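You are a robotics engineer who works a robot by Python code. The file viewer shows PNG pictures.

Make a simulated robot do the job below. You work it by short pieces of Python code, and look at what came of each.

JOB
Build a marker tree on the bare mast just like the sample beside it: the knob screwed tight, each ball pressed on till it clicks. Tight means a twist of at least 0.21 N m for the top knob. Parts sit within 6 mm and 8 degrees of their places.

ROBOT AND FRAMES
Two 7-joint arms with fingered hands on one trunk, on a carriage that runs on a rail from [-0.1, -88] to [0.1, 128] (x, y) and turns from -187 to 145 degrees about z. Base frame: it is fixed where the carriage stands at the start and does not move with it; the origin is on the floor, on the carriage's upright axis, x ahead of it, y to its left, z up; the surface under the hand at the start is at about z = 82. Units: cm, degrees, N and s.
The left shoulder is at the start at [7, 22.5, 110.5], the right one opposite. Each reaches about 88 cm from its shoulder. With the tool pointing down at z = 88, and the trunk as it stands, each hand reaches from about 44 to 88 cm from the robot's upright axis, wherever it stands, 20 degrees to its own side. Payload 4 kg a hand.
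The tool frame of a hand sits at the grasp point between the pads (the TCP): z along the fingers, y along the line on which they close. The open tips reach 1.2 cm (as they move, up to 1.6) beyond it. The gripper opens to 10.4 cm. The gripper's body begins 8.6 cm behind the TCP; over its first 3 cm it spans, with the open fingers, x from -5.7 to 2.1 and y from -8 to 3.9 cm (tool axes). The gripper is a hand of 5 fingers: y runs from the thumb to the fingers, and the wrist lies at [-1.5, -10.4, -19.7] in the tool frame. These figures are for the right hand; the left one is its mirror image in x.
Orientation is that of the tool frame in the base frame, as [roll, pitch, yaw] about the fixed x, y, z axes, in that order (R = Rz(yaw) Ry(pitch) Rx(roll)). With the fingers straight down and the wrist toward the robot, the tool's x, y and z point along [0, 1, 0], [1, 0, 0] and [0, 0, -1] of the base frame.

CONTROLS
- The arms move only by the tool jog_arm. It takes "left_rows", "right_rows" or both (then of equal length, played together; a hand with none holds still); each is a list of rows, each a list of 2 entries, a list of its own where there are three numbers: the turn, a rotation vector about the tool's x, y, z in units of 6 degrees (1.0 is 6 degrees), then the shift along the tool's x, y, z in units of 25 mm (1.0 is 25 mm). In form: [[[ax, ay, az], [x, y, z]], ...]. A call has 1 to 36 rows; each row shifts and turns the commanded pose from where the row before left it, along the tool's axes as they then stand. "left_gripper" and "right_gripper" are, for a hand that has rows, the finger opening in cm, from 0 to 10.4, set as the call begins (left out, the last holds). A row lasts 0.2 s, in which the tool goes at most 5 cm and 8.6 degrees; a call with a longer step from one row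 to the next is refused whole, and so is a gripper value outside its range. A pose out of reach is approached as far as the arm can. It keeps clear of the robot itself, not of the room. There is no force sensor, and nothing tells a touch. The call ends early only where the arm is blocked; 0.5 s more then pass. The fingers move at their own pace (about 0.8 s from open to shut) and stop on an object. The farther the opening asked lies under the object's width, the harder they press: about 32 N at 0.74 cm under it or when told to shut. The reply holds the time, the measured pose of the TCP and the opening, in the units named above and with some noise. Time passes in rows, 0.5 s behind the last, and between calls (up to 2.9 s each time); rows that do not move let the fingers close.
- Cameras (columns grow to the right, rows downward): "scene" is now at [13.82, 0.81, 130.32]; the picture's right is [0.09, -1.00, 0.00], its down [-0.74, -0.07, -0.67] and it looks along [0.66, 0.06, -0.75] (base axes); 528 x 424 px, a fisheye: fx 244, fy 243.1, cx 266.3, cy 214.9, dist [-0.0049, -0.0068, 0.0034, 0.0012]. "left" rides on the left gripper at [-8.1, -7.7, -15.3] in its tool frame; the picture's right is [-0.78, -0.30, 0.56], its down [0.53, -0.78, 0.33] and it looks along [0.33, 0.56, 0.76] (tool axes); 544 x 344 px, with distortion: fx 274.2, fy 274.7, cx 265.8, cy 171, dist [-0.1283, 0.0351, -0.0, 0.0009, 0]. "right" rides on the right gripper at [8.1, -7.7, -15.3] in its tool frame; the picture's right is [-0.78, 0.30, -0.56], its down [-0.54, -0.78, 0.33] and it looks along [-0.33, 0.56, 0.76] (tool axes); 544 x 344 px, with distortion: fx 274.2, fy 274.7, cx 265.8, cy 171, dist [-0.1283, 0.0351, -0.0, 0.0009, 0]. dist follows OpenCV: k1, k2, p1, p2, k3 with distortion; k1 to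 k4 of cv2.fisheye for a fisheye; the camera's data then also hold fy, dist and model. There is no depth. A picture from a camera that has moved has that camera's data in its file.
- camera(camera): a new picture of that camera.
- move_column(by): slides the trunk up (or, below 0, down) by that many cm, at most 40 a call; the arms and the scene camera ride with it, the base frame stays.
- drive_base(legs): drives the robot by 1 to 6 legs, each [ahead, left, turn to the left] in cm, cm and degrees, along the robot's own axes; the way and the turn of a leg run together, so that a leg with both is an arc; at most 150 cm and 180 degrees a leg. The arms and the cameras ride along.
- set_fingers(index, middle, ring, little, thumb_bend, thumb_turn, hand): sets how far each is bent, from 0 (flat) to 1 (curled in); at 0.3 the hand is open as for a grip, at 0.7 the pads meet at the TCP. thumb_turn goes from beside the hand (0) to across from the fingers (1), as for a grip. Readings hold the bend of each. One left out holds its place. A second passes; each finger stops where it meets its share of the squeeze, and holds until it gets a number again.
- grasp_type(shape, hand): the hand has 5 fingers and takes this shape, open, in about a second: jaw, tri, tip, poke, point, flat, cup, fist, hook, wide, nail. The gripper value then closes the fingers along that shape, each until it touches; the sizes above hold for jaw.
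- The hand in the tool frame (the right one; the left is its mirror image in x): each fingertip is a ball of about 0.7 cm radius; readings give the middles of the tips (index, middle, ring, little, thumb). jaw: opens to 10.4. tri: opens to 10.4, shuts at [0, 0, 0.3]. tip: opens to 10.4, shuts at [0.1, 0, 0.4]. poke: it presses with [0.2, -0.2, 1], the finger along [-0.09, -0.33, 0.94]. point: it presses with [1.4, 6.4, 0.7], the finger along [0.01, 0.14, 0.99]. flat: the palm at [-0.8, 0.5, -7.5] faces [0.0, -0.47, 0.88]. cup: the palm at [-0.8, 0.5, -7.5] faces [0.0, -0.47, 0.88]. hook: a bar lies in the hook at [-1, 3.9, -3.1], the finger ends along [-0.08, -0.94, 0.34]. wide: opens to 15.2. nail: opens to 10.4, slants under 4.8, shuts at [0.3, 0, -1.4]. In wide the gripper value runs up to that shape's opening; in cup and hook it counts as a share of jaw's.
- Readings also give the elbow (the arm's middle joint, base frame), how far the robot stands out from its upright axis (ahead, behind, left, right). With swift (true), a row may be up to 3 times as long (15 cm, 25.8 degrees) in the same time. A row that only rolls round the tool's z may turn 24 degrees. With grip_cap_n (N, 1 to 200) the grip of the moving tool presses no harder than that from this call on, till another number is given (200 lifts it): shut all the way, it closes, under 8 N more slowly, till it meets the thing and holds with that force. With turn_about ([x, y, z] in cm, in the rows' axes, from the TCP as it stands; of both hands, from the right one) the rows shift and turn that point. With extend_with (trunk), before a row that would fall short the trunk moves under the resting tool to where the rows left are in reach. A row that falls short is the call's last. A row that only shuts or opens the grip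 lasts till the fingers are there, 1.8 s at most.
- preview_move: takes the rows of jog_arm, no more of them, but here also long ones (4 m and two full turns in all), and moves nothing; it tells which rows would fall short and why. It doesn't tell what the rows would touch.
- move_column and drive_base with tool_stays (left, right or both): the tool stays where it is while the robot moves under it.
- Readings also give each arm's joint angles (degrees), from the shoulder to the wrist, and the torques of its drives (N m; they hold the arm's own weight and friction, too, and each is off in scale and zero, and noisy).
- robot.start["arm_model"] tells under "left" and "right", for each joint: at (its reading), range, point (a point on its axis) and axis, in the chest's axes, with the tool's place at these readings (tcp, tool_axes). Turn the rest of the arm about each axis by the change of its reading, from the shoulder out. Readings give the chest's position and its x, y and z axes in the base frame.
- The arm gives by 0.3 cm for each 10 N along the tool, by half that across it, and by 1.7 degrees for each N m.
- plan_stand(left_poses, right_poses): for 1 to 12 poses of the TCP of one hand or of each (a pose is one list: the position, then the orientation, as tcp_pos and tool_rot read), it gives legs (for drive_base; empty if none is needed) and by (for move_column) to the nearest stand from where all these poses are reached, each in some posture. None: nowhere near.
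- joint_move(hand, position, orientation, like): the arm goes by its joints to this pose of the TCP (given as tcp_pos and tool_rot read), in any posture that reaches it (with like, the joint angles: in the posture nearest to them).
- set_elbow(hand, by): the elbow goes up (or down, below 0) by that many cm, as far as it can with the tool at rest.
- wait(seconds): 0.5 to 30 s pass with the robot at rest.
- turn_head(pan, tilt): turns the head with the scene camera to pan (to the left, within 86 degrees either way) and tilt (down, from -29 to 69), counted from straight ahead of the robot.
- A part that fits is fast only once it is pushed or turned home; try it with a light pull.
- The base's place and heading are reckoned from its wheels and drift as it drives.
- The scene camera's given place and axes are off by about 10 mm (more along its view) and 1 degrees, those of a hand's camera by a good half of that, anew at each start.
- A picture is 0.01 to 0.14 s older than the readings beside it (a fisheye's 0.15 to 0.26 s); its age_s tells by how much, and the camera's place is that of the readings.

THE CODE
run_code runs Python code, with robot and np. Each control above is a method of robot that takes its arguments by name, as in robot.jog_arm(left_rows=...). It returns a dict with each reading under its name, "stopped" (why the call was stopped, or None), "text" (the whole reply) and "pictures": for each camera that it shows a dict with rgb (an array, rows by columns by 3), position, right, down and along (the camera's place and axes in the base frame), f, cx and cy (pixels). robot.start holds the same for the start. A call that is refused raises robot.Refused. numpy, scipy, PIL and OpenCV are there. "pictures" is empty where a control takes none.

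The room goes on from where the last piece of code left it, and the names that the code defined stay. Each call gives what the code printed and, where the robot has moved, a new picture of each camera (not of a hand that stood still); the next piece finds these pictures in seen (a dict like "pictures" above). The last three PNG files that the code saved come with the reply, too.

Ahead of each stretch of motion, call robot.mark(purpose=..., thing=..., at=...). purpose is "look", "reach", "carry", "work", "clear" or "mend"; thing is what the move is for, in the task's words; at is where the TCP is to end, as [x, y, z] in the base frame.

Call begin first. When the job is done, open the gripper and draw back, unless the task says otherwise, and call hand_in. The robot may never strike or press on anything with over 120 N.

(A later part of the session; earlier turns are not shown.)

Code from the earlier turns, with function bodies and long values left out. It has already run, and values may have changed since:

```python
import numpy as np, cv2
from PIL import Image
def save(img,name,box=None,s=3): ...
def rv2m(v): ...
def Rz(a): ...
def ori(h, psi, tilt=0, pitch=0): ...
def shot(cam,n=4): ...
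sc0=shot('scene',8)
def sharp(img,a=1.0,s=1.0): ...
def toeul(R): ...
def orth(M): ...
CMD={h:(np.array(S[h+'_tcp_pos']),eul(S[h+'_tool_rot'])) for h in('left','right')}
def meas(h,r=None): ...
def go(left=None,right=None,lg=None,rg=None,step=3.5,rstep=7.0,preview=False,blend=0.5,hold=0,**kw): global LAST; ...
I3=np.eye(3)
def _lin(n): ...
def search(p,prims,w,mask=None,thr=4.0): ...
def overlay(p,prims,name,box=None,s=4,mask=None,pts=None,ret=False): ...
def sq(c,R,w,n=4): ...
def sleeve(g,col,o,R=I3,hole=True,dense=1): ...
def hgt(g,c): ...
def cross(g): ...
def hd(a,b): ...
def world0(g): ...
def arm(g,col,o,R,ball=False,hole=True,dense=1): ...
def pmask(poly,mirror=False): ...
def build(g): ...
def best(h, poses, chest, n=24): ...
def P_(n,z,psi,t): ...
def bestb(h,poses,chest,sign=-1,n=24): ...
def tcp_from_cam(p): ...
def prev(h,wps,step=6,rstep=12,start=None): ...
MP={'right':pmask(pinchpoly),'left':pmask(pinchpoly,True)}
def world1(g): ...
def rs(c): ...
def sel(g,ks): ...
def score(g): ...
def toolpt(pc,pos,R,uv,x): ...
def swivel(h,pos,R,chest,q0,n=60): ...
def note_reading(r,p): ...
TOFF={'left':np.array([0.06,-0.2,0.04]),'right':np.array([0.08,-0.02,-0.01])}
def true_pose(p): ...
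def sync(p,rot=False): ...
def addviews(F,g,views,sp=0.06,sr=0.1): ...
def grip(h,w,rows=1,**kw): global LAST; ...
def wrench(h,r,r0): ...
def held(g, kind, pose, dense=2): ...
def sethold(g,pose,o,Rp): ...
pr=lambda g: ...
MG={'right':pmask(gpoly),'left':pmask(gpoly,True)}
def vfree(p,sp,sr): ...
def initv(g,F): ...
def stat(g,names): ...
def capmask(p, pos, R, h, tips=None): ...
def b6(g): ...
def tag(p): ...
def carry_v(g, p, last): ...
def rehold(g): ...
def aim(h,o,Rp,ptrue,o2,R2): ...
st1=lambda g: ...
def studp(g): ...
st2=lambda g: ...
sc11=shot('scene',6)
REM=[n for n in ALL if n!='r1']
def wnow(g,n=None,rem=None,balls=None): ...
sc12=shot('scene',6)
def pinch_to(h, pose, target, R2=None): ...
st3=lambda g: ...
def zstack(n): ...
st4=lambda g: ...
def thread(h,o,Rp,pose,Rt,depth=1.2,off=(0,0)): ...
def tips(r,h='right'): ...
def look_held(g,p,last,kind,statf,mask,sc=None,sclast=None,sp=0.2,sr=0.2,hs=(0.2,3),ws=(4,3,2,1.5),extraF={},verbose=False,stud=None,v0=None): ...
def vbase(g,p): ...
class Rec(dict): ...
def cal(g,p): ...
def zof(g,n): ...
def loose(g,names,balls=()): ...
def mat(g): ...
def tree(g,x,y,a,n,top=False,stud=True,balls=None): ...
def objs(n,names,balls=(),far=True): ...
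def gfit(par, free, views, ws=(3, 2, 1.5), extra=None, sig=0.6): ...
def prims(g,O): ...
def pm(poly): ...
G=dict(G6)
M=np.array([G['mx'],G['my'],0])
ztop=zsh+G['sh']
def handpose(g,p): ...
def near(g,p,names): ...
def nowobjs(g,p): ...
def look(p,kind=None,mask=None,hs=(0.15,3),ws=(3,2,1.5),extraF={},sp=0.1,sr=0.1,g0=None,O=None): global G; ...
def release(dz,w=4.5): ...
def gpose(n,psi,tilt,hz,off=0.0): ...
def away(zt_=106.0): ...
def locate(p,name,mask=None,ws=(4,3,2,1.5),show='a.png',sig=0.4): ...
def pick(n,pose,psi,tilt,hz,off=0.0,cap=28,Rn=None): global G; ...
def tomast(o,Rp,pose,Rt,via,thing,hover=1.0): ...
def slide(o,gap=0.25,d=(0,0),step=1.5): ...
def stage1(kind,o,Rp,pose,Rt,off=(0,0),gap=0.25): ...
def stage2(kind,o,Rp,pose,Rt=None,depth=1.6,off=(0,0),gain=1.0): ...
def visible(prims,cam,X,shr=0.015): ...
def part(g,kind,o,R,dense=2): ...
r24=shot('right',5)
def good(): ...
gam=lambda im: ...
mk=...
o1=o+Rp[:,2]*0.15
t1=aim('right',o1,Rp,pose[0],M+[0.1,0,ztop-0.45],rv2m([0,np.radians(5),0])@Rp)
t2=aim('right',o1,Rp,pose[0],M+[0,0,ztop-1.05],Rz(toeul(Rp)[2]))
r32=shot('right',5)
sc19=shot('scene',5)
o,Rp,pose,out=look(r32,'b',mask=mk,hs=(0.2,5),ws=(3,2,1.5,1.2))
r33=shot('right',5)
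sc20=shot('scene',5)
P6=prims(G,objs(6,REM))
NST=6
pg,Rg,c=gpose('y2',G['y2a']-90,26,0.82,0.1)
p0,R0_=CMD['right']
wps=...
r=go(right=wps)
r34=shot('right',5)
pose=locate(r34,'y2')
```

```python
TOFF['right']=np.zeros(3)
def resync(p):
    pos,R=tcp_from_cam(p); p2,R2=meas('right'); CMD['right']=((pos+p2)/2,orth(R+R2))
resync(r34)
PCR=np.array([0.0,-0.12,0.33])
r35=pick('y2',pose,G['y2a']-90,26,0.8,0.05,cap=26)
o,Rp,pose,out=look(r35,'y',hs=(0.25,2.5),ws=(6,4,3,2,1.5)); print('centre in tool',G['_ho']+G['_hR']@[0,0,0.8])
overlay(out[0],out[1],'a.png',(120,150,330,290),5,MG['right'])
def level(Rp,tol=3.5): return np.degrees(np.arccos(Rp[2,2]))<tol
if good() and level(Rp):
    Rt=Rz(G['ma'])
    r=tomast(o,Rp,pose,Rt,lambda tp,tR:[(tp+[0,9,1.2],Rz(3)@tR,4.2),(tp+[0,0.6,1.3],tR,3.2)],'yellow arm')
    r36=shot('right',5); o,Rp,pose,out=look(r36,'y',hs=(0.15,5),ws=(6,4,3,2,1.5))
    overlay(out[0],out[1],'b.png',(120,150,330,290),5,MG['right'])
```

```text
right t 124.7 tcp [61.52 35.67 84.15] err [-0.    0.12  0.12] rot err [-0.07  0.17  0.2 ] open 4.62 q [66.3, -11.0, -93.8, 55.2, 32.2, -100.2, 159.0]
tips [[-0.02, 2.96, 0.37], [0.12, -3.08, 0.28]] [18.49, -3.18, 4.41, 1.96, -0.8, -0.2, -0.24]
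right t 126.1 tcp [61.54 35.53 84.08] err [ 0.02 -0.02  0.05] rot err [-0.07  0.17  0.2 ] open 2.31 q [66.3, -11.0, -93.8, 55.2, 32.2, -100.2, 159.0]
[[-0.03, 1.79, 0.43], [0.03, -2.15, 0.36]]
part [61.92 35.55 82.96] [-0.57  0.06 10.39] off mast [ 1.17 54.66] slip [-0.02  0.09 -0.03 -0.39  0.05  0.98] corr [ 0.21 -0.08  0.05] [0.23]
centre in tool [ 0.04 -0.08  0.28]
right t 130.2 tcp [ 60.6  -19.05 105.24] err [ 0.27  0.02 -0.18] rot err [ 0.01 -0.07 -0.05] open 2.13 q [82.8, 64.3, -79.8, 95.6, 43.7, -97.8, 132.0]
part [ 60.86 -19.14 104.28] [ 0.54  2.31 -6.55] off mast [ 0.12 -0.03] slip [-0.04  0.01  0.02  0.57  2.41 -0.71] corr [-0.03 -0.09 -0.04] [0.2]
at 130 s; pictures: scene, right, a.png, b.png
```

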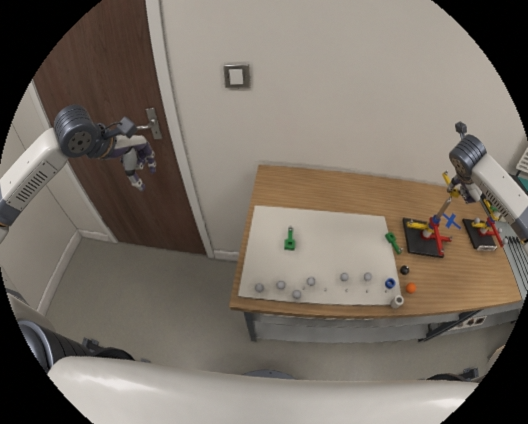

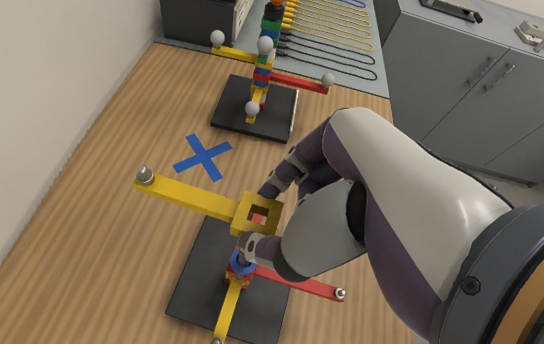

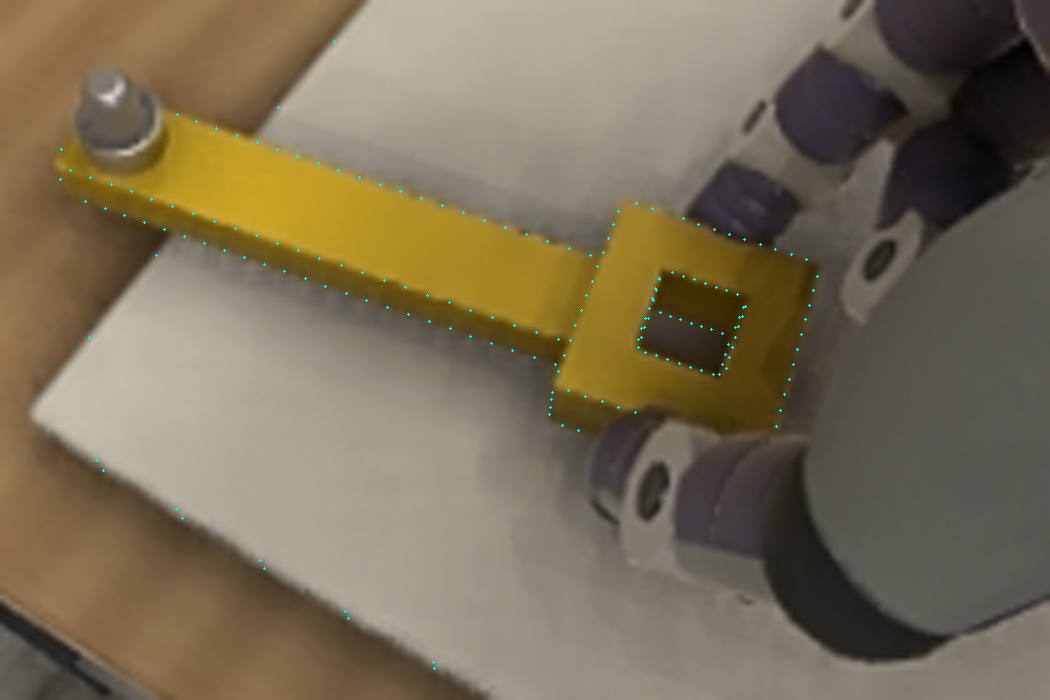

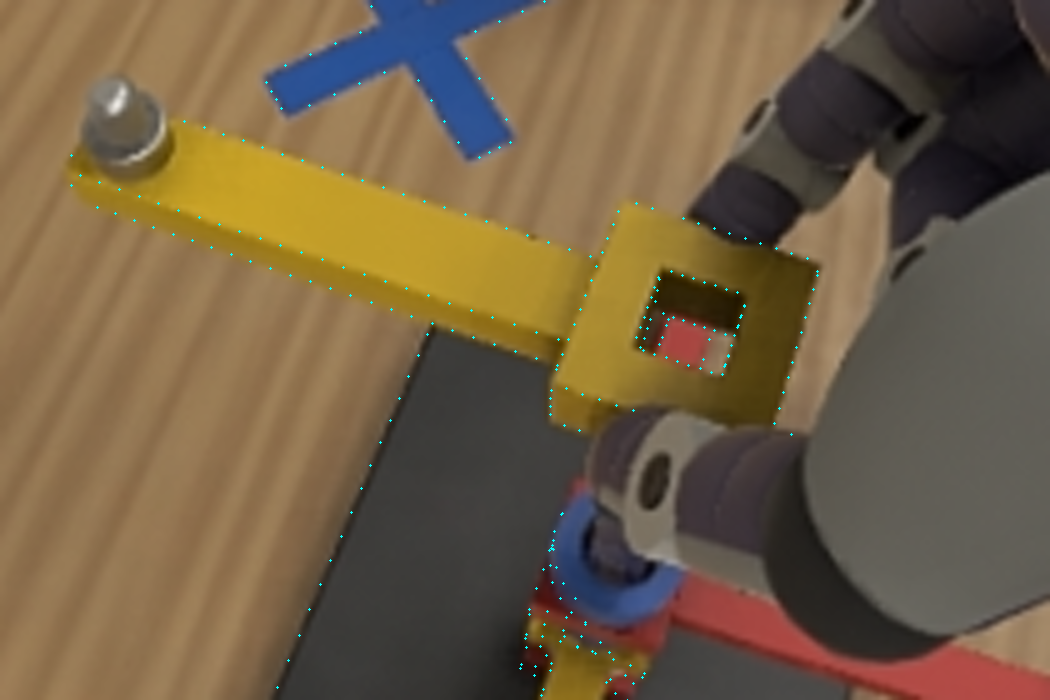

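```python
def mount(kind,o,Rp,pose,Rt,depth=1.4):
    o,Rp,pose=stage1(kind,o,Rp,pose,Rt)
    if not(level(Rp,2.5) and np.linalg.norm(o[:2]-M[:2])<0.2): print('CHECK'); return o,Rp,pose,False
    o,Rp,pose,free=stage2(kind,o,Rp,pose,depth=depth,gain=0.9)
    if free and o[2]-zstack(NST)>0.45:
        r=slide(o,step=1.3)
        p=shot('right',5); o,Rp,pose,out=look(p,kind,hs=(0.15,5),ws=(4,3,2,1.5)); print('seat',zstack(NST))
        overlay(out[0],out[1],'a.png',(120,90,370,344),3.5,MG['right'])
    return o,Rp,pose,free
o,Rp,pose,free=mount('y',o,Rp,pose,Rt)
```

```text
right t 131.4 tcp [ 60.44 -19.14 103.24] err [ 0.27 -0.11 -0.1 ] rot err [0.28 0.02 0.22] open 2.13 q [79.8, 65.7, -80.3, 97.8, 41.0, -94.2, 135.2]
[14.99, 1.78, 6.43, 0.93, -0.97, 0.02, -0.24] [[-0.03, 1.79, 0.43], [-0.07, -2.02, 0.31]]
part [ 60.72 -19.07 102.18] [ 0.56  0.1  -5.66] off mast [-0.03  0.04] slip [-0.01  0.01  0.01  0.36  0.13 -0.08] corr [ 0.19  0.1  -0.05] [0.21]
right t 132.8 tcp [ 60.41 -19.01 101.64] err [ 0.21  0.06 -0.08] rot err [0.28 0.02 0.32] open 2.13 q [78.0, 65.6, -80.7, 97.6, 40.1, -92.8, 136.4]
[14.5, 2.41, 6.39, 1.27, -0.73, 0.25, -0.27] [[-0.03, 1.79, 0.43], [-0.07, -2.02, 0.31]]
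part [ 60.73 -19.11 100.61] [ 0.92 -0.32 -5.93] off mast [-0.02  0.  ] slip [ 0.01 -0.   -0.    0.38 -0.41 -0.29] corr [ 0.18  0.05 -0.16] [0.2]
free
right t 134.5 tcp [ 60.5  -19.19  95.04] err [ 0.3  -0.12 -0.  ] rot err [0.28 0.02 0.32] open 2.12 q [72.5, 64.2, -84.5, 95.1, 36.6, -86.4, 142.2]
[14.68, 3.24, 6.15, 1.31, -0.94, 0.11, -0.21] [[-0.03, 1.79, 0.43], [-0.07, -2.02, 0.31]]
part [ 60.76 -19.14  93.96] [ 0.73 -0.06 -5.81] off mast [ 0.02 -0.03] slip [ 0.01 -0.01  0.   -0.23  0.22  0.12] corr [0.18 0.17 0.06] [0.25]
seat 93.68045463204089
at 135 s; pictures: scene, right, c.png, a.png
```

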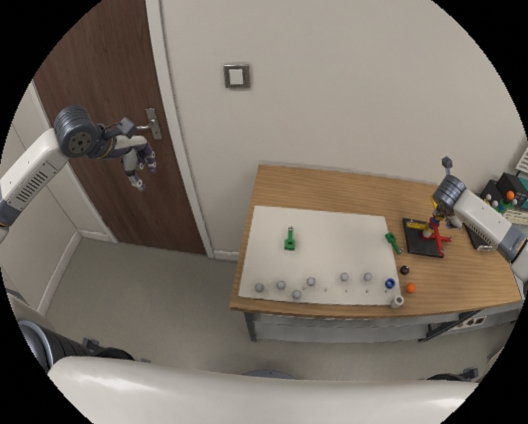

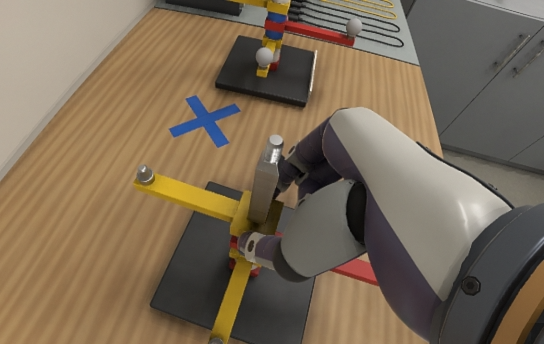

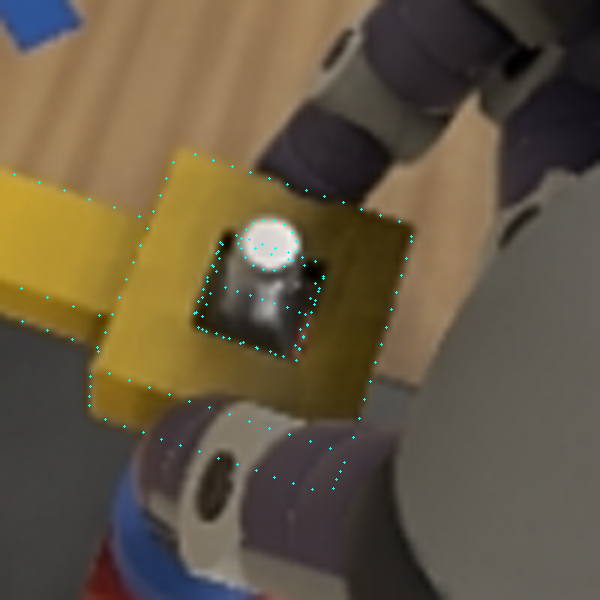

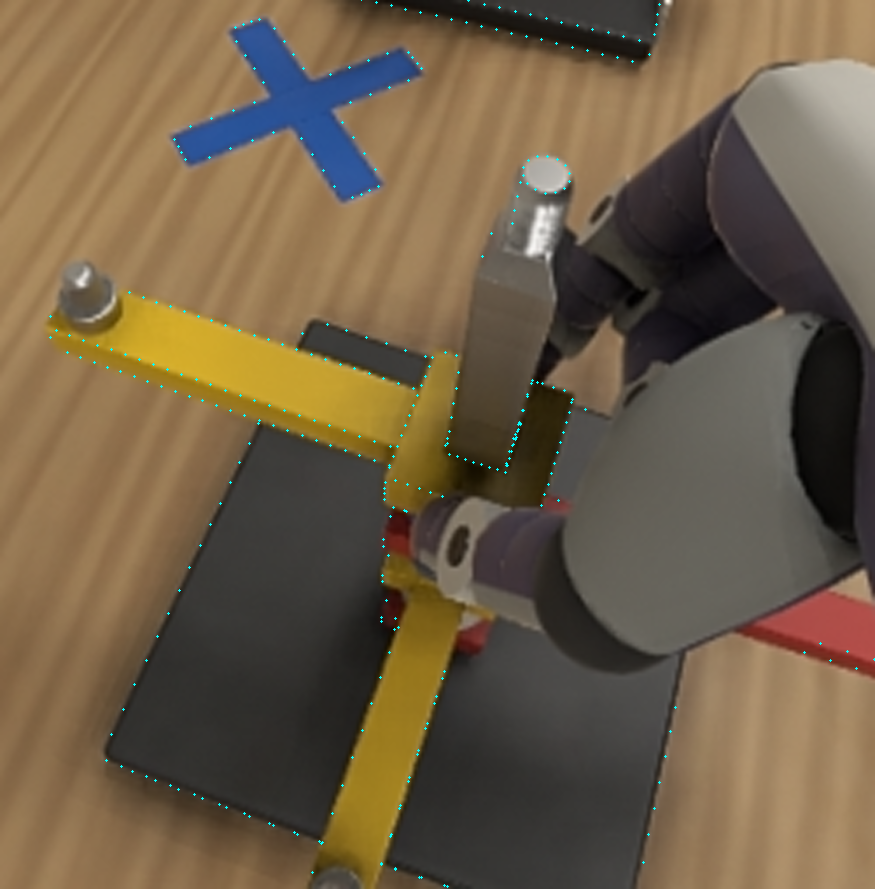

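```python
_loose0=loose
def w2pose(g): return np.array([g['w2x'],g['w2y'],g['zm']+g['w2z']]),rv2m(np.radians([g['w2r'],g['w2p'],0]))
def loose(g,names,balls=()):
    P=_loose0(g,[n for n in names if n!='w2'],balls)
    if 'w2' in names: P+=sleeve(g,'w',*w2pose(g))
    return P
G.update(w2z=0.,w2r=0.,w2p=0.)
Ow=[lambda g:loose(g,['w2']),mat,lambda g:loose(g,['b2','ob','kn','B1','B2','g2'])]
vs=[(r34,Ow,MP['right']),(r35,Ow,MG['right']),(sc0,Ow,None),(sc11,Ow,None),(sc12,Ow,None)]
F={'w2x':(G['w2x'],1),'w2y':(G['w2y'],1),'w2z':(0,.3),'w2r':(0,10),'w2p':(0,15)}
g=gfit(G,F,vs,ws=(5,4,3,2,1.5)); print(sel(g,F),g['_sd'],g['_med'],G['tx']-G['tw'],G['ty']-G['tl'])
Image.fromarray(np.hstack([overlay(cal(g,r34),prims(g,Ow),'',(440,40,540,130),7,ret=True),overlay(cal(g,sc0),prims(g,Ow),'',(270,240,340,300),10.5,ret=True)])).save('a.png')
```

```text
w2x=36.45 w2y=-2.48 w2z=-0.00 w2r=-0.23 w2p=0.23 {'w2x': np.float64(0.03229371499961845), 'w2y': np.float64(0.04363827085149528), 'w2z': np.float64(0.016689961883216767), 'w2r': np.float64(0.618927200551156), 'w2p': np.float64(0.5959518265838724)} [0.25, 0.28, 0.29, 0.25, 0.27] 36.40359777818074 -5.037441812033929
at 135 s; pictures: a.png
```

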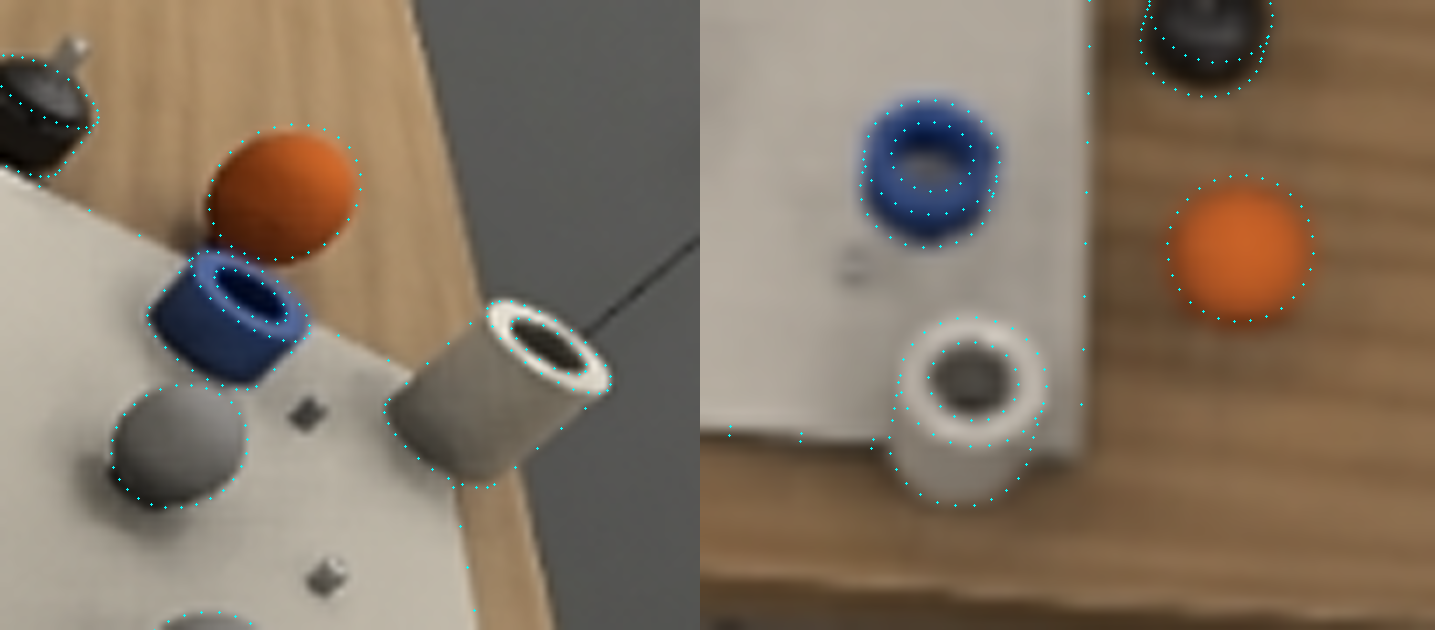

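```python
G['w2x'],G['w2y']=g['w2x'],g['w2y']
r=release(0.2,4.2); NST=7
pg,Rg,c=gpose('w2',-8,22,1.55)
robot.mark(purpose='reach',thing='white sleeve',at=pg.tolist())
p0,R0_=CMD['right']
wps=[(p0+[-1.5,0.15,3],R0_,2.0),(np.array([54,-18,101.]),ori('right',-85,26),3.5),(pg+[2,-2,10],ori('right',-20,23),4.0),(pg+[0,0,3.2],Rg,2.5)]
prev('right',wps+[(pg,Rg)],4,8)
r=go(right=wps)
r37=shot('right',5); pose=locate(r37,'w2')
save(sharp(np.hstack([r24['rgb'][25:145,120:230],r34['rgb'][50:170,430:540]]),0.7),'b.png',None,6)
```

```text
right t 135.4 tcp [ 60.41 -19.08  94.82] err [ 0.21 -0.01 -0.02] rot err [0.28 0.02 0.32] open 4.13 q [72.3, 64.1, -84.5, 95.0, 36.5, -86.2, 142.3]
17 every row is in reach
right fingertips at the last pose, as now bent (base frame): [[39.5, -3.1, 84.4], [36.0, -5.6, 89.4], [35.2, -7.4, 89.5], [35.0, -8.7, 89.7], [33.7, -2.4, 84.5]]
right t 139.3 tcp [36.63 -2.79 88.1 ] err [0.2  0.01 0.11] rot err [0.12 0.17 0.48] open 4.2 q [61.0, 98.3, -102.4, 132.5, 21.6, -23.3, 89.9]
corr [ 0.02  0.04 -0.01] [0.27]
w2 moved [0.01 0.01]
at 139 s; pictures: scene, right, a.png, b.png
```

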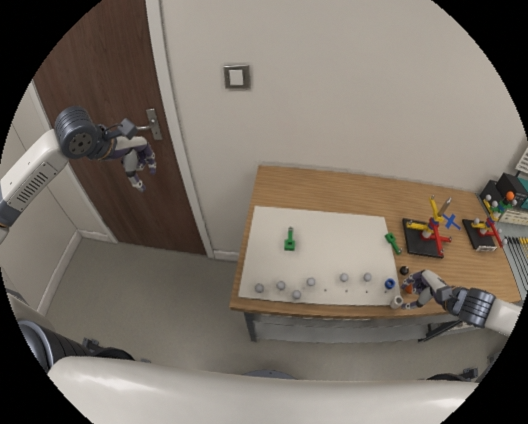

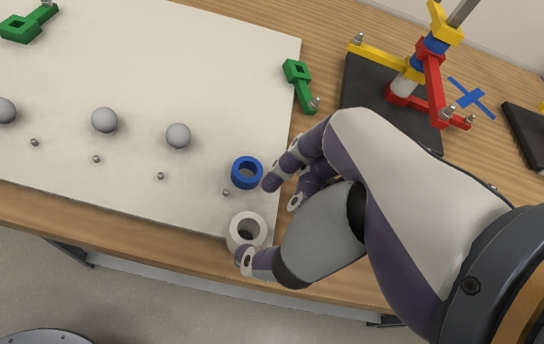

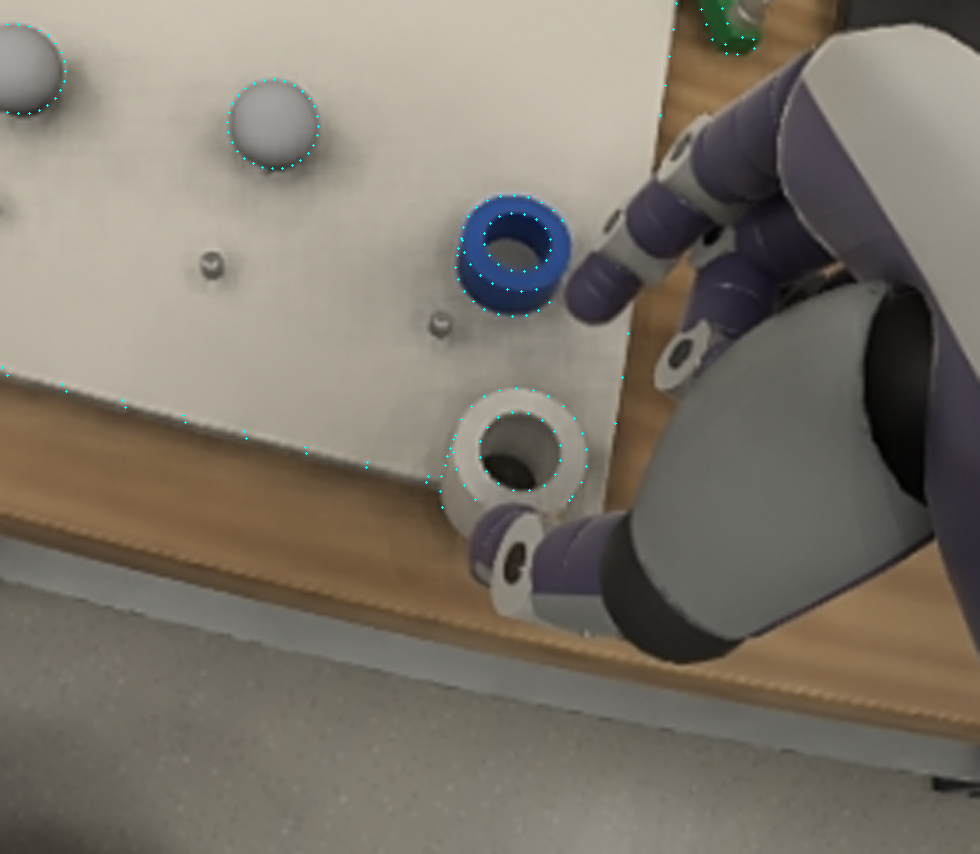

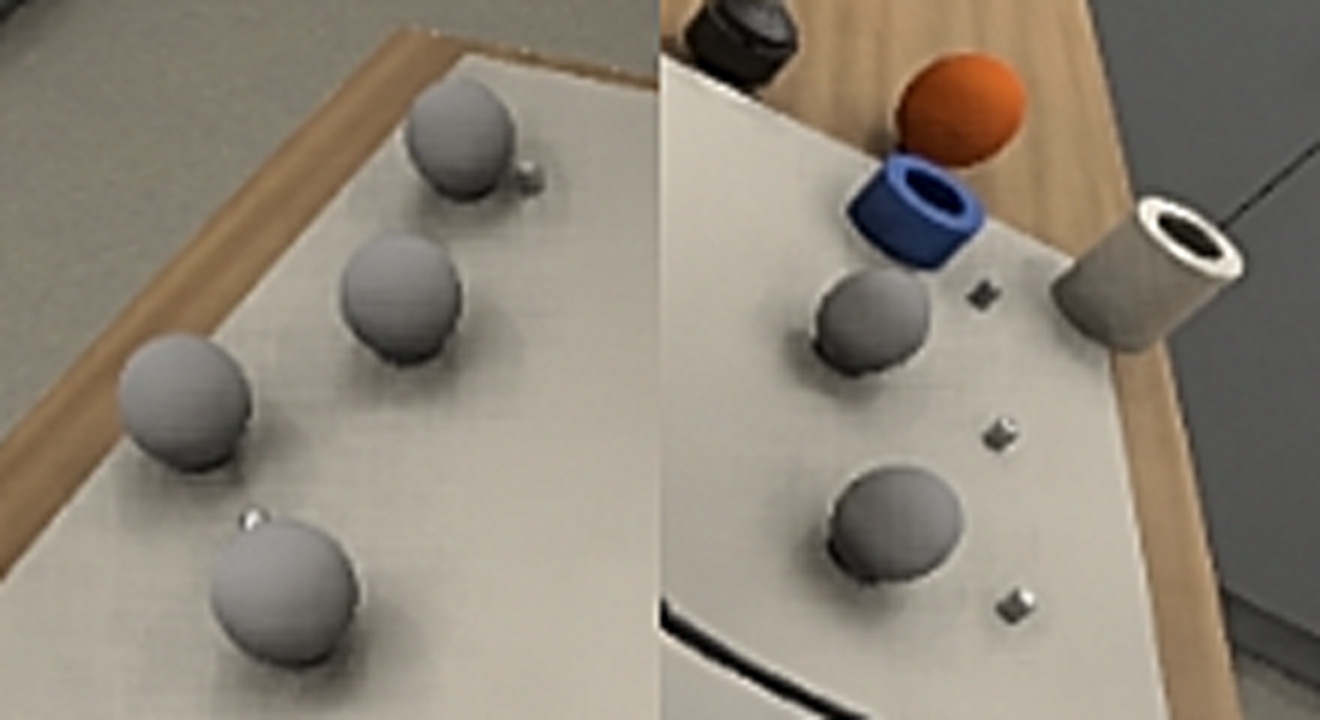

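```python
resync(r37)
PCR=np.array([0.0,-0.3,0.33])
r38=pick('w2',pose,-8,22,1.5,cap=20)
PCR=np.array([0.0,-0.12,0.33])
o,Rp,pose,out=look(r38,'w',hs=(0.25,3),ws=(6,4,3,2,1.5)); print('centre in tool',G['_ho']+G['_hR']@[0,0,1.5])
overlay(out[0],out[1],'a.png',(215,165,315,265),6,MG['right'])
if good() and level(Rp):
    r=tomast(o,Rp,pose,I3,lambda tp,tR:[(np.array([45,-8,99.]),tR,4.2),(tp+[-1.5,1.0,1.4],tR,4.0)],'white sleeve')
    r39=shot('right',5); o,Rp,pose,out=look(r39,'w',hs=(0.12,3),ws=(5,4,3,2,1.5))
    overlay(out[0],out[1],'b.png',(215,165,315,265),6,MG['right'])
```

```text
right t 140.5 tcp [36.63 -2.69 84.84] err [-0.05 -0.08 -0.01] rot err [-0.18 -0.08 -0.38] open 4.2 q [61.7, 94.2, -108.3, 129.6, 7.7, -23.8, 102.3]
tips [[0.01, 2.82, 0.48], [0.0, -2.92, 0.32]] [4.21, 5.94, 4.47, 3.16, -0.34, 0.28, -0.21]
right t 142.0 tcp [36.57 -2.62 84.86] err [-0.11 -0.01  0.01] rot err [-0.18 -0.08 -0.38] open 1.89 q [61.7, 94.2, -108.4, 129.6, 7.4, -23.8, 102.6]
[[0.25, 1.67, 0.4], [-0.09, -1.9, 0.3]]
part [36.64 -2.48 82.85] [-0.46  0.36  0.12] off mast [-24.11  16.63] slip [ 0.23  0.07 -0.01 -0.45  0.46  0.  ] corr [ 0.02  0.04 -0.07] [0.3]
centre in tool [-0.03 -0.04  0.51]
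right t 145.0 tcp [ 60.69 -19.31 106.51] err [-0.08 -0.05  0.17] rot err [-0.29 -0.05 -0.27] open 1.89 q [72.3, 75.1, -64.1, 77.5, 97.7, -57.2, 13.3]
part [ 60.8  -19.06 104.29] [ 1.4  -0.32  0.09] off mast [0.05 0.05] slip [ 0.05  0.07 -0.    1.29 -0.32  0.  ] corr [ 0.06 -0.04 -0.02] [0.17]
at 145 s; pictures: scene, right, a.png, b.png
```

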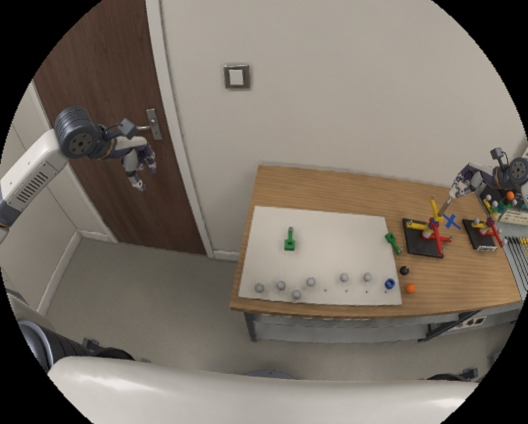

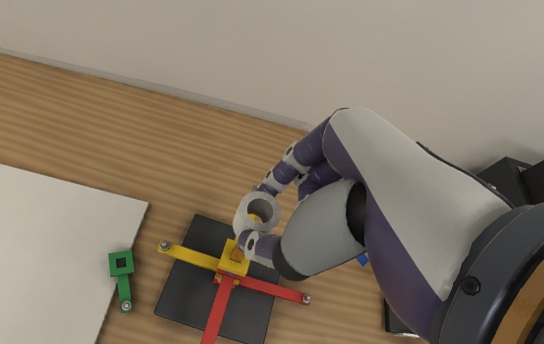

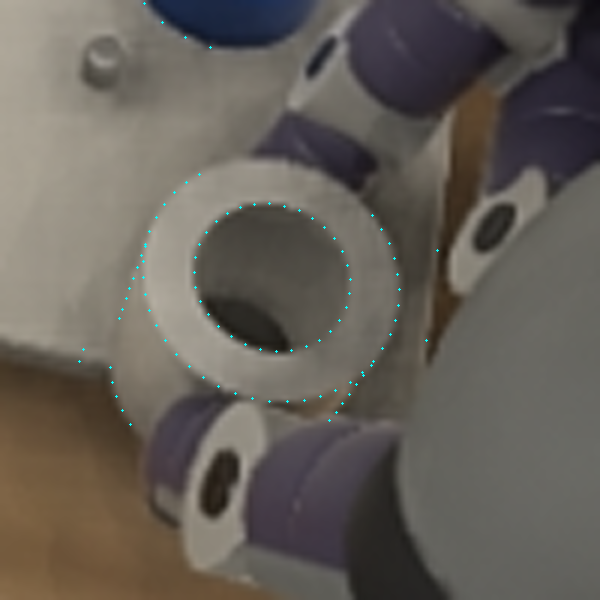

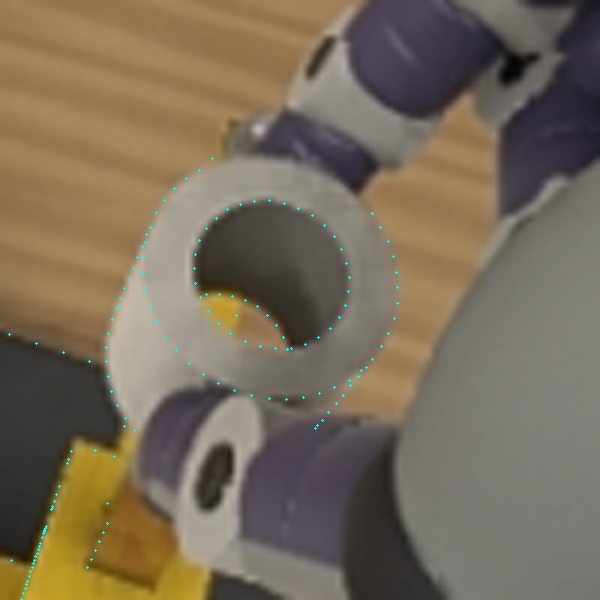

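```python
o,Rp,pose,free=mount('w',o,Rp,pose,Rz(toeul(Rp)[2]),depth=1.6)
```

```text
right t 146.2 tcp [ 60.51 -19.23 104.29] err [-0.22  0.03  0.03] rot err [-0.05 -0.02  0.01] open 1.9 q [70.3, 75.2, -64.8, 78.3, 96.5, -54.8, 13.4]
[12.87, 6.05, 6.64, 1.59, 0.39, 0.89, -0.21] [[0.25, 1.67, 0.4], [0.33, -1.91, 0.26]]
part [ 60.67 -18.97 102.24] [0.97 1.04 0.06] off mast [-0.07  0.14] slip [-0.01  0.12  0.01  0.95  1.06  0.  ] corr [ 0.08 -0.04 -0.15] [0.18]
right t 147.7 tcp [ 60.81 -19.4  102.43] err [ 0.01 -0.01  0.05] rot err [-0.05 -0.02  0.01] open 1.9 q [68.1, 74.8, -65.1, 77.4, 97.1, -52.4, 12.1]
[12.8, 6.08, 6.67, 1.63, 0.36, 0.87, -0.21] [[0.25, 1.67, 0.4], [0.33, -1.91, 0.26]]
part [ 60.8  -19.16 100.3 ] [1.1  1.11 0.1 ] off mast [ 0.05 -0.05] slip [-0.02 -0.01  0.01  0.11  0.09  0.  ] corr [-0.04  0.02 -0.02] [0.17]
free
right t 149.2 tcp [ 60.73 -19.36  97.4 ] err [-0.07  0.03 -0.01] rot err [-0.05 -0.02  0.01] open 1.75 q [62.4, 73.9, -66.0, 76.2, 98.5, -46.0, 9.6]
[12.38, 8.5, 6.48, 0.09, -0.05, 0.63, -0.35] [[-0.03, 1.59, 0.4], [0.12, -1.91, 0.32]]
part [ 60.8  -19.22  95.36] [0.64 0.59 0.12] off mast [ 0.05 -0.11] slip [-0.01 -0.12 -0.02 -0.52 -0.47  0.  ] corr [ 0.01  0.01 -0.04] [0.2]
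seat 95.0862503690202
at 149 s; pictures: scene, right, c.png, a.png
```

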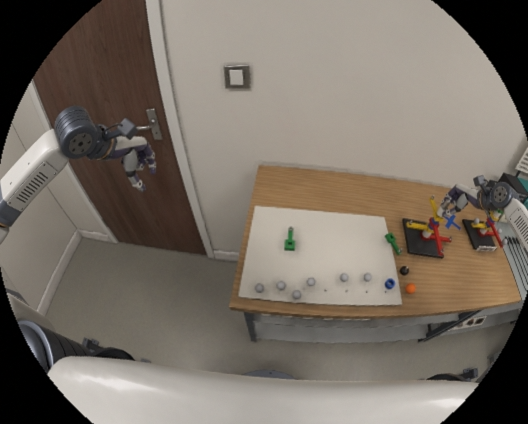

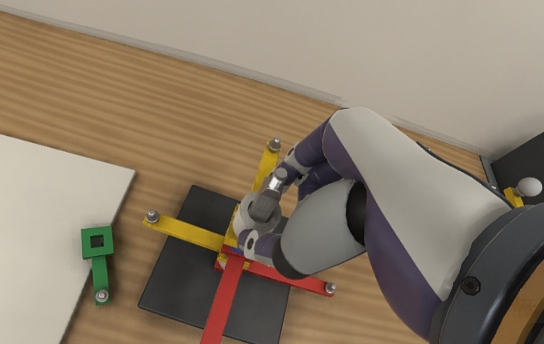

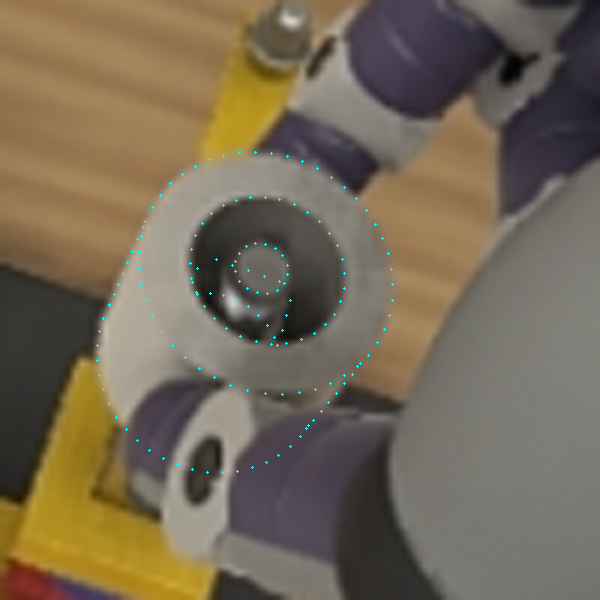

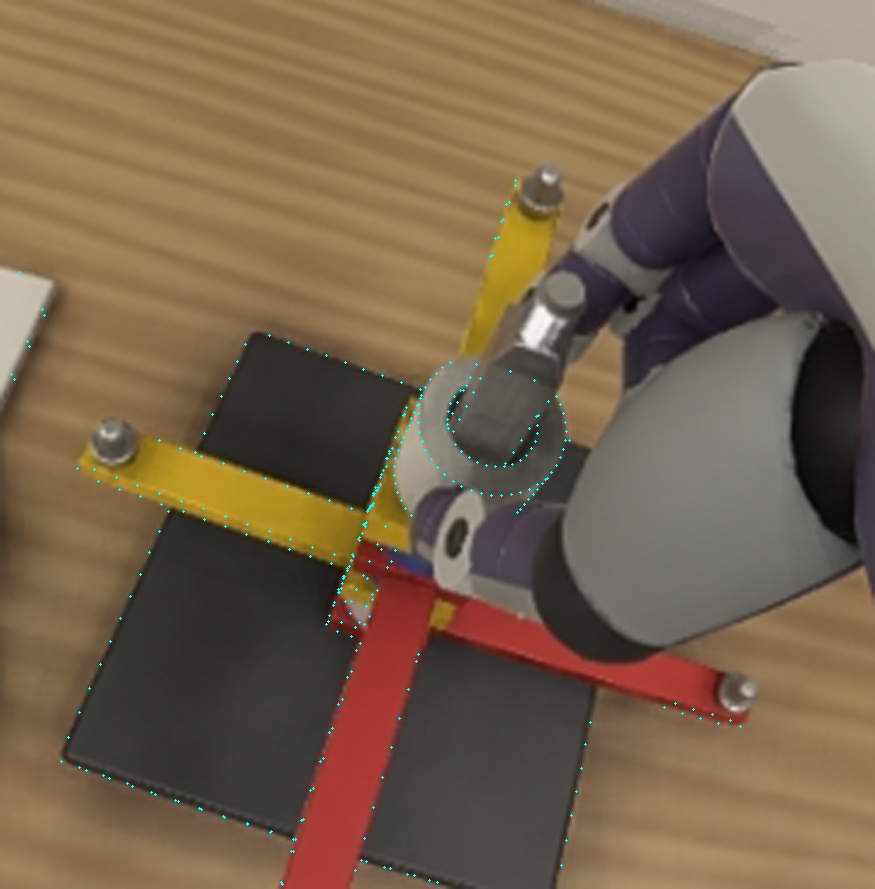

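```python
for tl,dps in((20,0),(14,0),(24,0),(20,4)):
    pg,Rg,c=gpose('g1',G['g1a']-90+dps,tl,0.8,0.05)
    wps=away()+[(np.array([60,-9,107.]),ori('right',-20,22),4.2),(pg+[1,-4,8],Rg,4.4),(pg+[0,0,2.4],Rg,2.5)]
    print(tl,dps,end=' '); prev('right',wps+[(pg,Rg),(pg+[0,0,4],Rg),(M+[0,9,107],ori('right',-16,tl)),(M+[0,0,100],ori('right',-6,tl))],7,12)
```

```text
20 0 27 right hand would fall short: row 15, 16, 17 (row 15: joint 6, 7 at its end (1 is at the shoulder); short by 1.1 cm and 2.0 degrees; another posture of the arm reaches the last pose; with extend_with the robot looks for a place from which the rows are in reach)
right fingertips at the last pose, as now bent (base frame): [[62.3, -19.2, 99.7], [60.1, -21.9, 105.4], [59.7, -23.7, 105.4], [59.4, -25.0, 105.5], [58.8, -18.8, 99.8]]
14 0 27 every row is in reach
right fingertips at the last pose, as now bent (base frame): [[62.3, -19.3, 99.6], [60.1, -21.3, 105.5], [59.7, -23.1, 105.7], [59.5, -24.4, 106.0], [58.8, -18.8, 99.7]]
24 0 27 right hand would fall short: row 15, 16, 17, 18, 19 (row 15: joint 6, 7 at its end (1 is at the shoulder); short by 2.7 cm and 5.0 degrees; another posture of the arm reaches the last pose; with extend_with the robot looks for a place from which the rows are in reach)
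right fingertips at the last pose, as now bent (base frame): [[62.3, -19.2, 99.7], [60.1, -22.3, 105.1], [59.7, -24.0, 105.0], [59.4, -25.4, 105.0], [58.8, -18.8, 99.8]]
20 4 27 every row is in reach
right fingertips at the last pose, as now bent (base frame): [[62.3, -19.2, 99.7], [60.1, -21.9, 105.3], [59.7, -23.7, 105.3], [59.4, -25.0, 105.5], [58.8, -18.8, 99.8]]
at 149 s; pictures: scene
```

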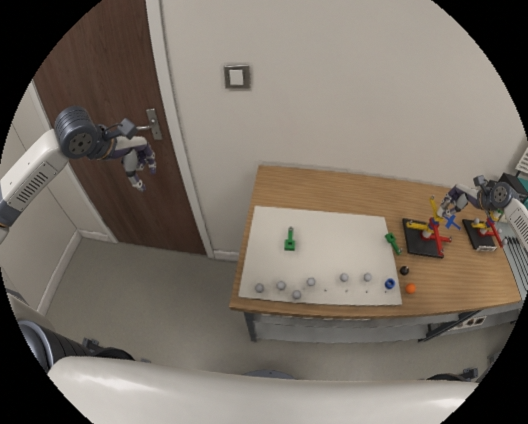

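```python
r=release(0.2,4.3); NST=8
pg,Rg,c=gpose('g1',G['g1a']-90+3,16,0.8,0.05)
robot.mark(purpose='reach',thing='green arm',at=pg.tolist())
wps=away()+[(np.array([60,-9,107.]),ori('right',-20,20),4.2),(pg+[1,-4,8],Rg,4.4),(pg+[0,0,2.4],Rg,2.5)]
r=go(right=wps)
r40=shot('right',5); resync(r40); pose=locate(r40,'g1')
prev('right',[(pg,Rg)],1.5,5)
```

```text
right t 150.1 tcp [ 60.72 -19.55  97.26] err [-0.08 -0.16  0.05] rot err [-0.05 -0.02  0.01] open 4.29 q [62.2, 73.8, -66.0, 75.9, 98.6, -45.9, 9.4]
right t 154.7 tcp [53.77 28.01 86.27] err [ 0.09 -0.1  -0.18] rot err [-0.1  -0.01 -0.06] open 4.3 q [72.5, 2.9, -98.2, 80.7, 52.1, -112.3, 170.9]
corr [ 0.18  0.18 -0.08] [0.25]
g1 moved [-0.02 -0.04 -0.23]
3 every row is in reach
right fingertips at the last pose, as now bent (base frame): [[53.9, 25.3, 83.7], [51.6, 28.4, 88.4], [49.7, 28.7, 88.7], [48.5, 28.8, 89.0], [53.6, 31.2, 83.8]]
at 155 s; pictures: scene, right, a.png
```

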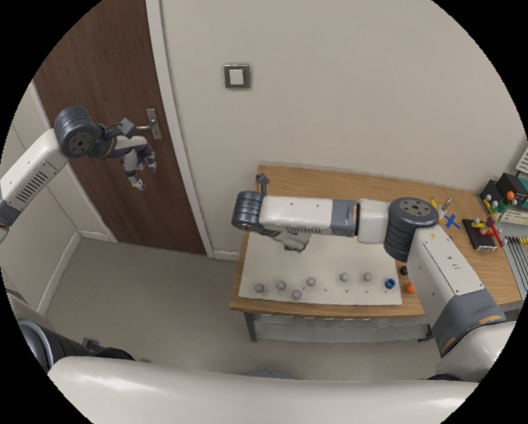

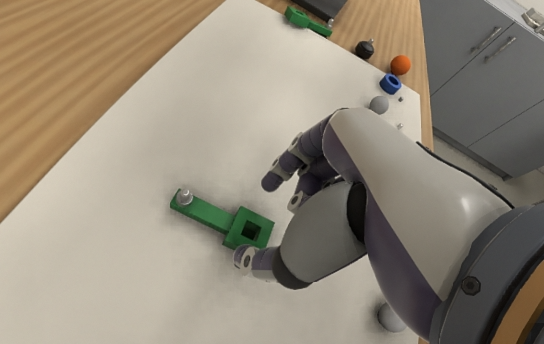

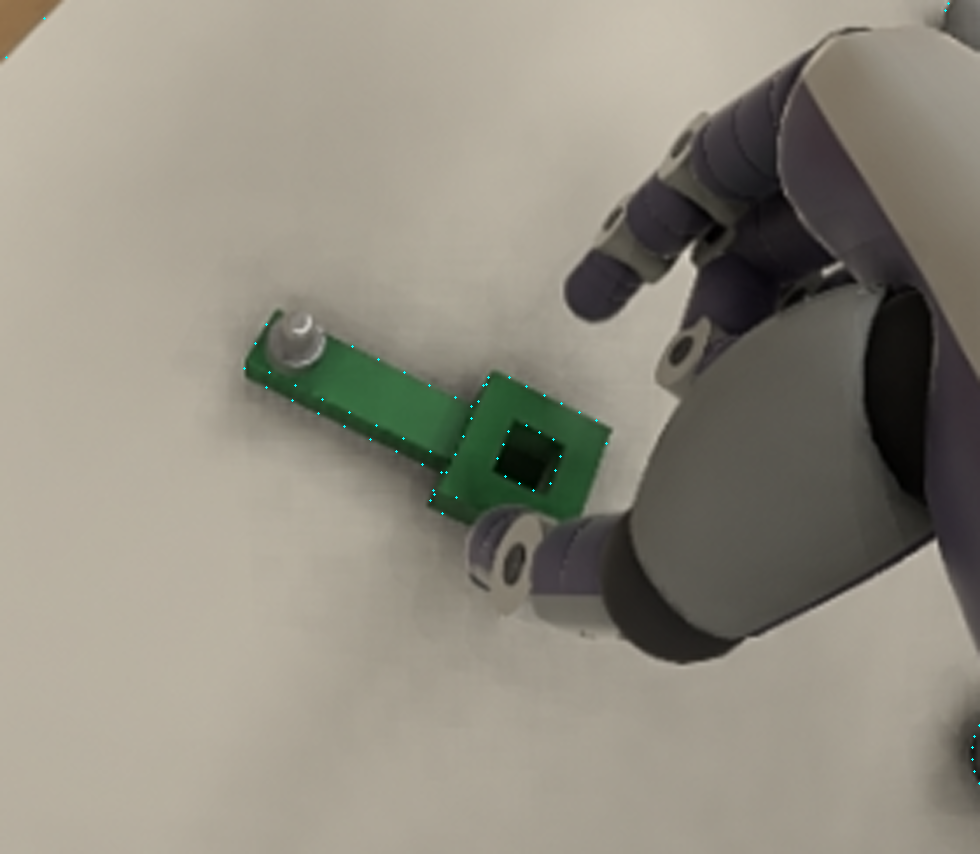

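```python
r41=pick('g1',pose,G['g1a']-90+3.5,16,0.82,0.05,cap=22)
o,Rp,pose,out=look(r41,'g',hs=(0.25,2.5),ws=(6,4,3,2,1.5)); print('centre in tool',G['_ho']+G['_hR']@[0,0,0.8])
overlay(out[0],out[1],'a.png',(150,150,330,290),5,MG['right'])
if good() and level(Rp):
    Rt=Rz(G['ma']+90)
    r=tomast(o,Rp,pose,Rt,lambda tp,tR:[(tp+[-1,10,1.0],Rz(-14)@tR,4.2),(tp+[0,0.6,1.3],tR,3.2)],'green arm')
    r42=shot('right',5); o,Rp,pose,out=look(r42,'g',hs=(0.15,5),ws=(6,4,3,2,1.5))
    overlay(out[0],out[1],'b.png',(150,150,330,290),5,MG['right'])
```

```text
right t 155.6 tcp [53.54 28.33 84.08] err [-0.08  0.12 -0.02] rot err [-0.21 -0.11 -0.1 ] open 4.3 q [71.4, 1.8, -100.5, 78.6, 51.7, -109.8, 171.4]
tips [[-0.02, 2.86, 0.36], [0.12, -3.06, 0.3]] [18.3, -2.49, 5.31, 1.75, -0.46, -0.44, -0.19]
right t 157.2 tcp [53.54 28.32 84.09] err [-0.08  0.11 -0.01] rot err [-0.21 -0.11 -0.1 ] open 2.5 q [71.4, 1.8, -100.4, 78.6, 51.7, -109.8, 171.4]
[[0.21, 2.0, 0.43], [-0.13, -1.92, 0.26]]
part [53.9  28.2  83.06] [-0.78  0.93  6.6 ] off mast [-6.85 47.31] slip [ 0.11 -0.11  0.21 -0.76  0.93  6.76] corr [ 0.09  0.04 -0.08] [0.2]
centre in tool [0.11 0.12 0.25]
right t 161.0 tcp [ 60.3  -19.12 105.4 ] err [-0.19  0.26  0.02] rot err [ 0.29 -0.23 -0.49] open 2.49 q [96.2, 76.1, -95.1, 80.8, 97.5, -52.0, 17.8]
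part [ 60.57 -18.9  104.29] [ 1.41  2.33 81.08] off mast [-0.17  0.21] slip [ 0.14  0.01  0.01  1.56  2.4  -2.81] corr [ 0.02 -0.03 -0.06] [0.31]
at 161 s; pictures: scene, right, a.png, b.png
```

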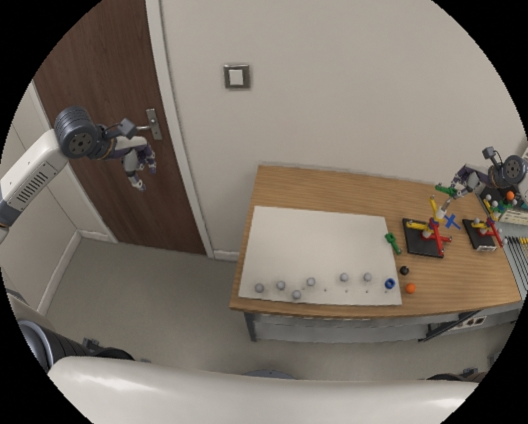

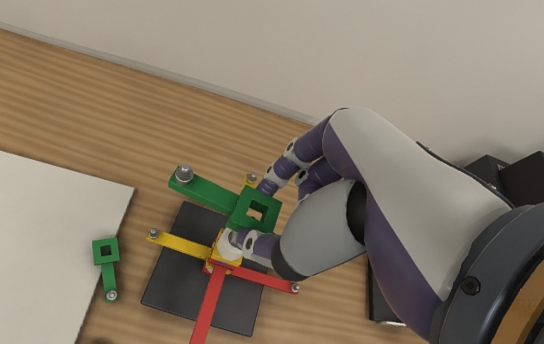

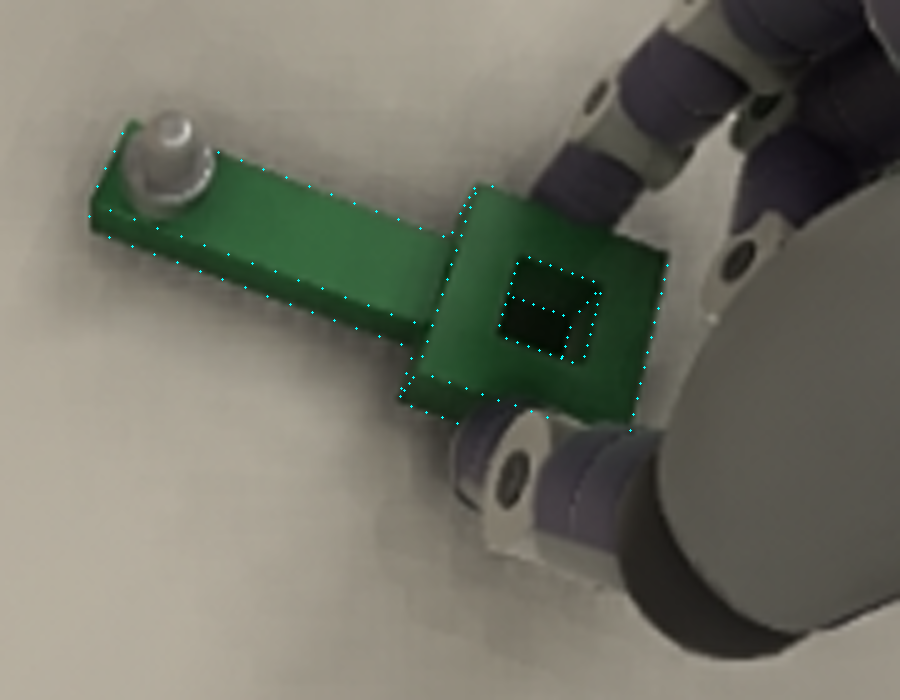

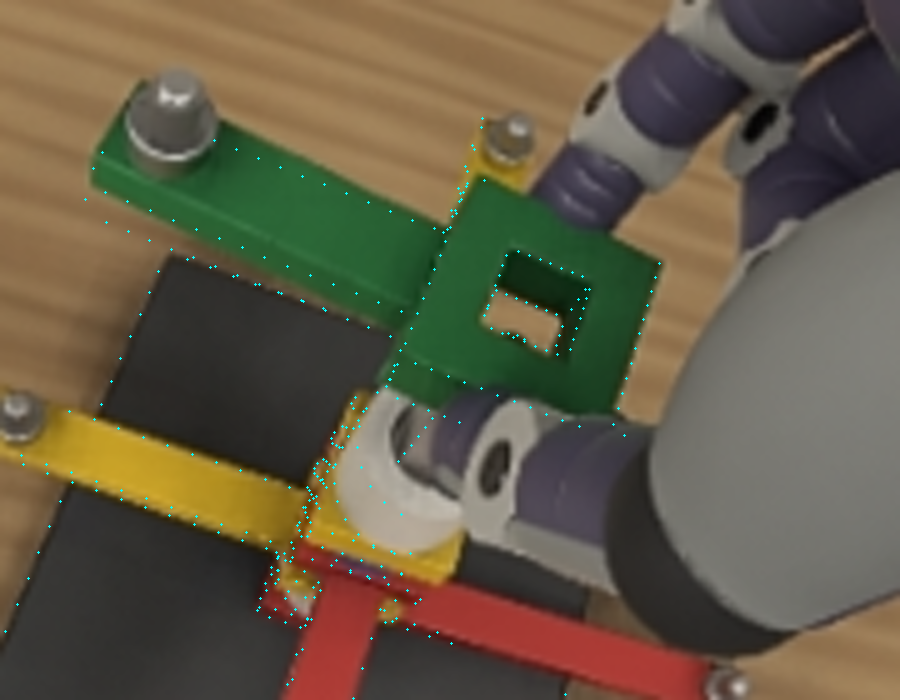

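```python
G['_hR']=G['_hR']@rv2m(np.radians([-1.5,-2,-3.5]))
o,Rp,pose,out=look(r42,'g',hs=(0.2,5),ws=(4,3,2,1.5,1.5))
overlay(out[0],out[1],'b.png',(150,150,330,290),6,MG['right'])
```

```text
part [ 60.57 -18.83 104.31] [ 0.19 -0.07 78.23] off mast [-0.17  0.28] slip [ 0.06  0.01  0.03  0.37 -0.44  0.68] corr [ 0.02 -0.03 -0.06] [0.24]
at 161 s; pictures: b.png
```

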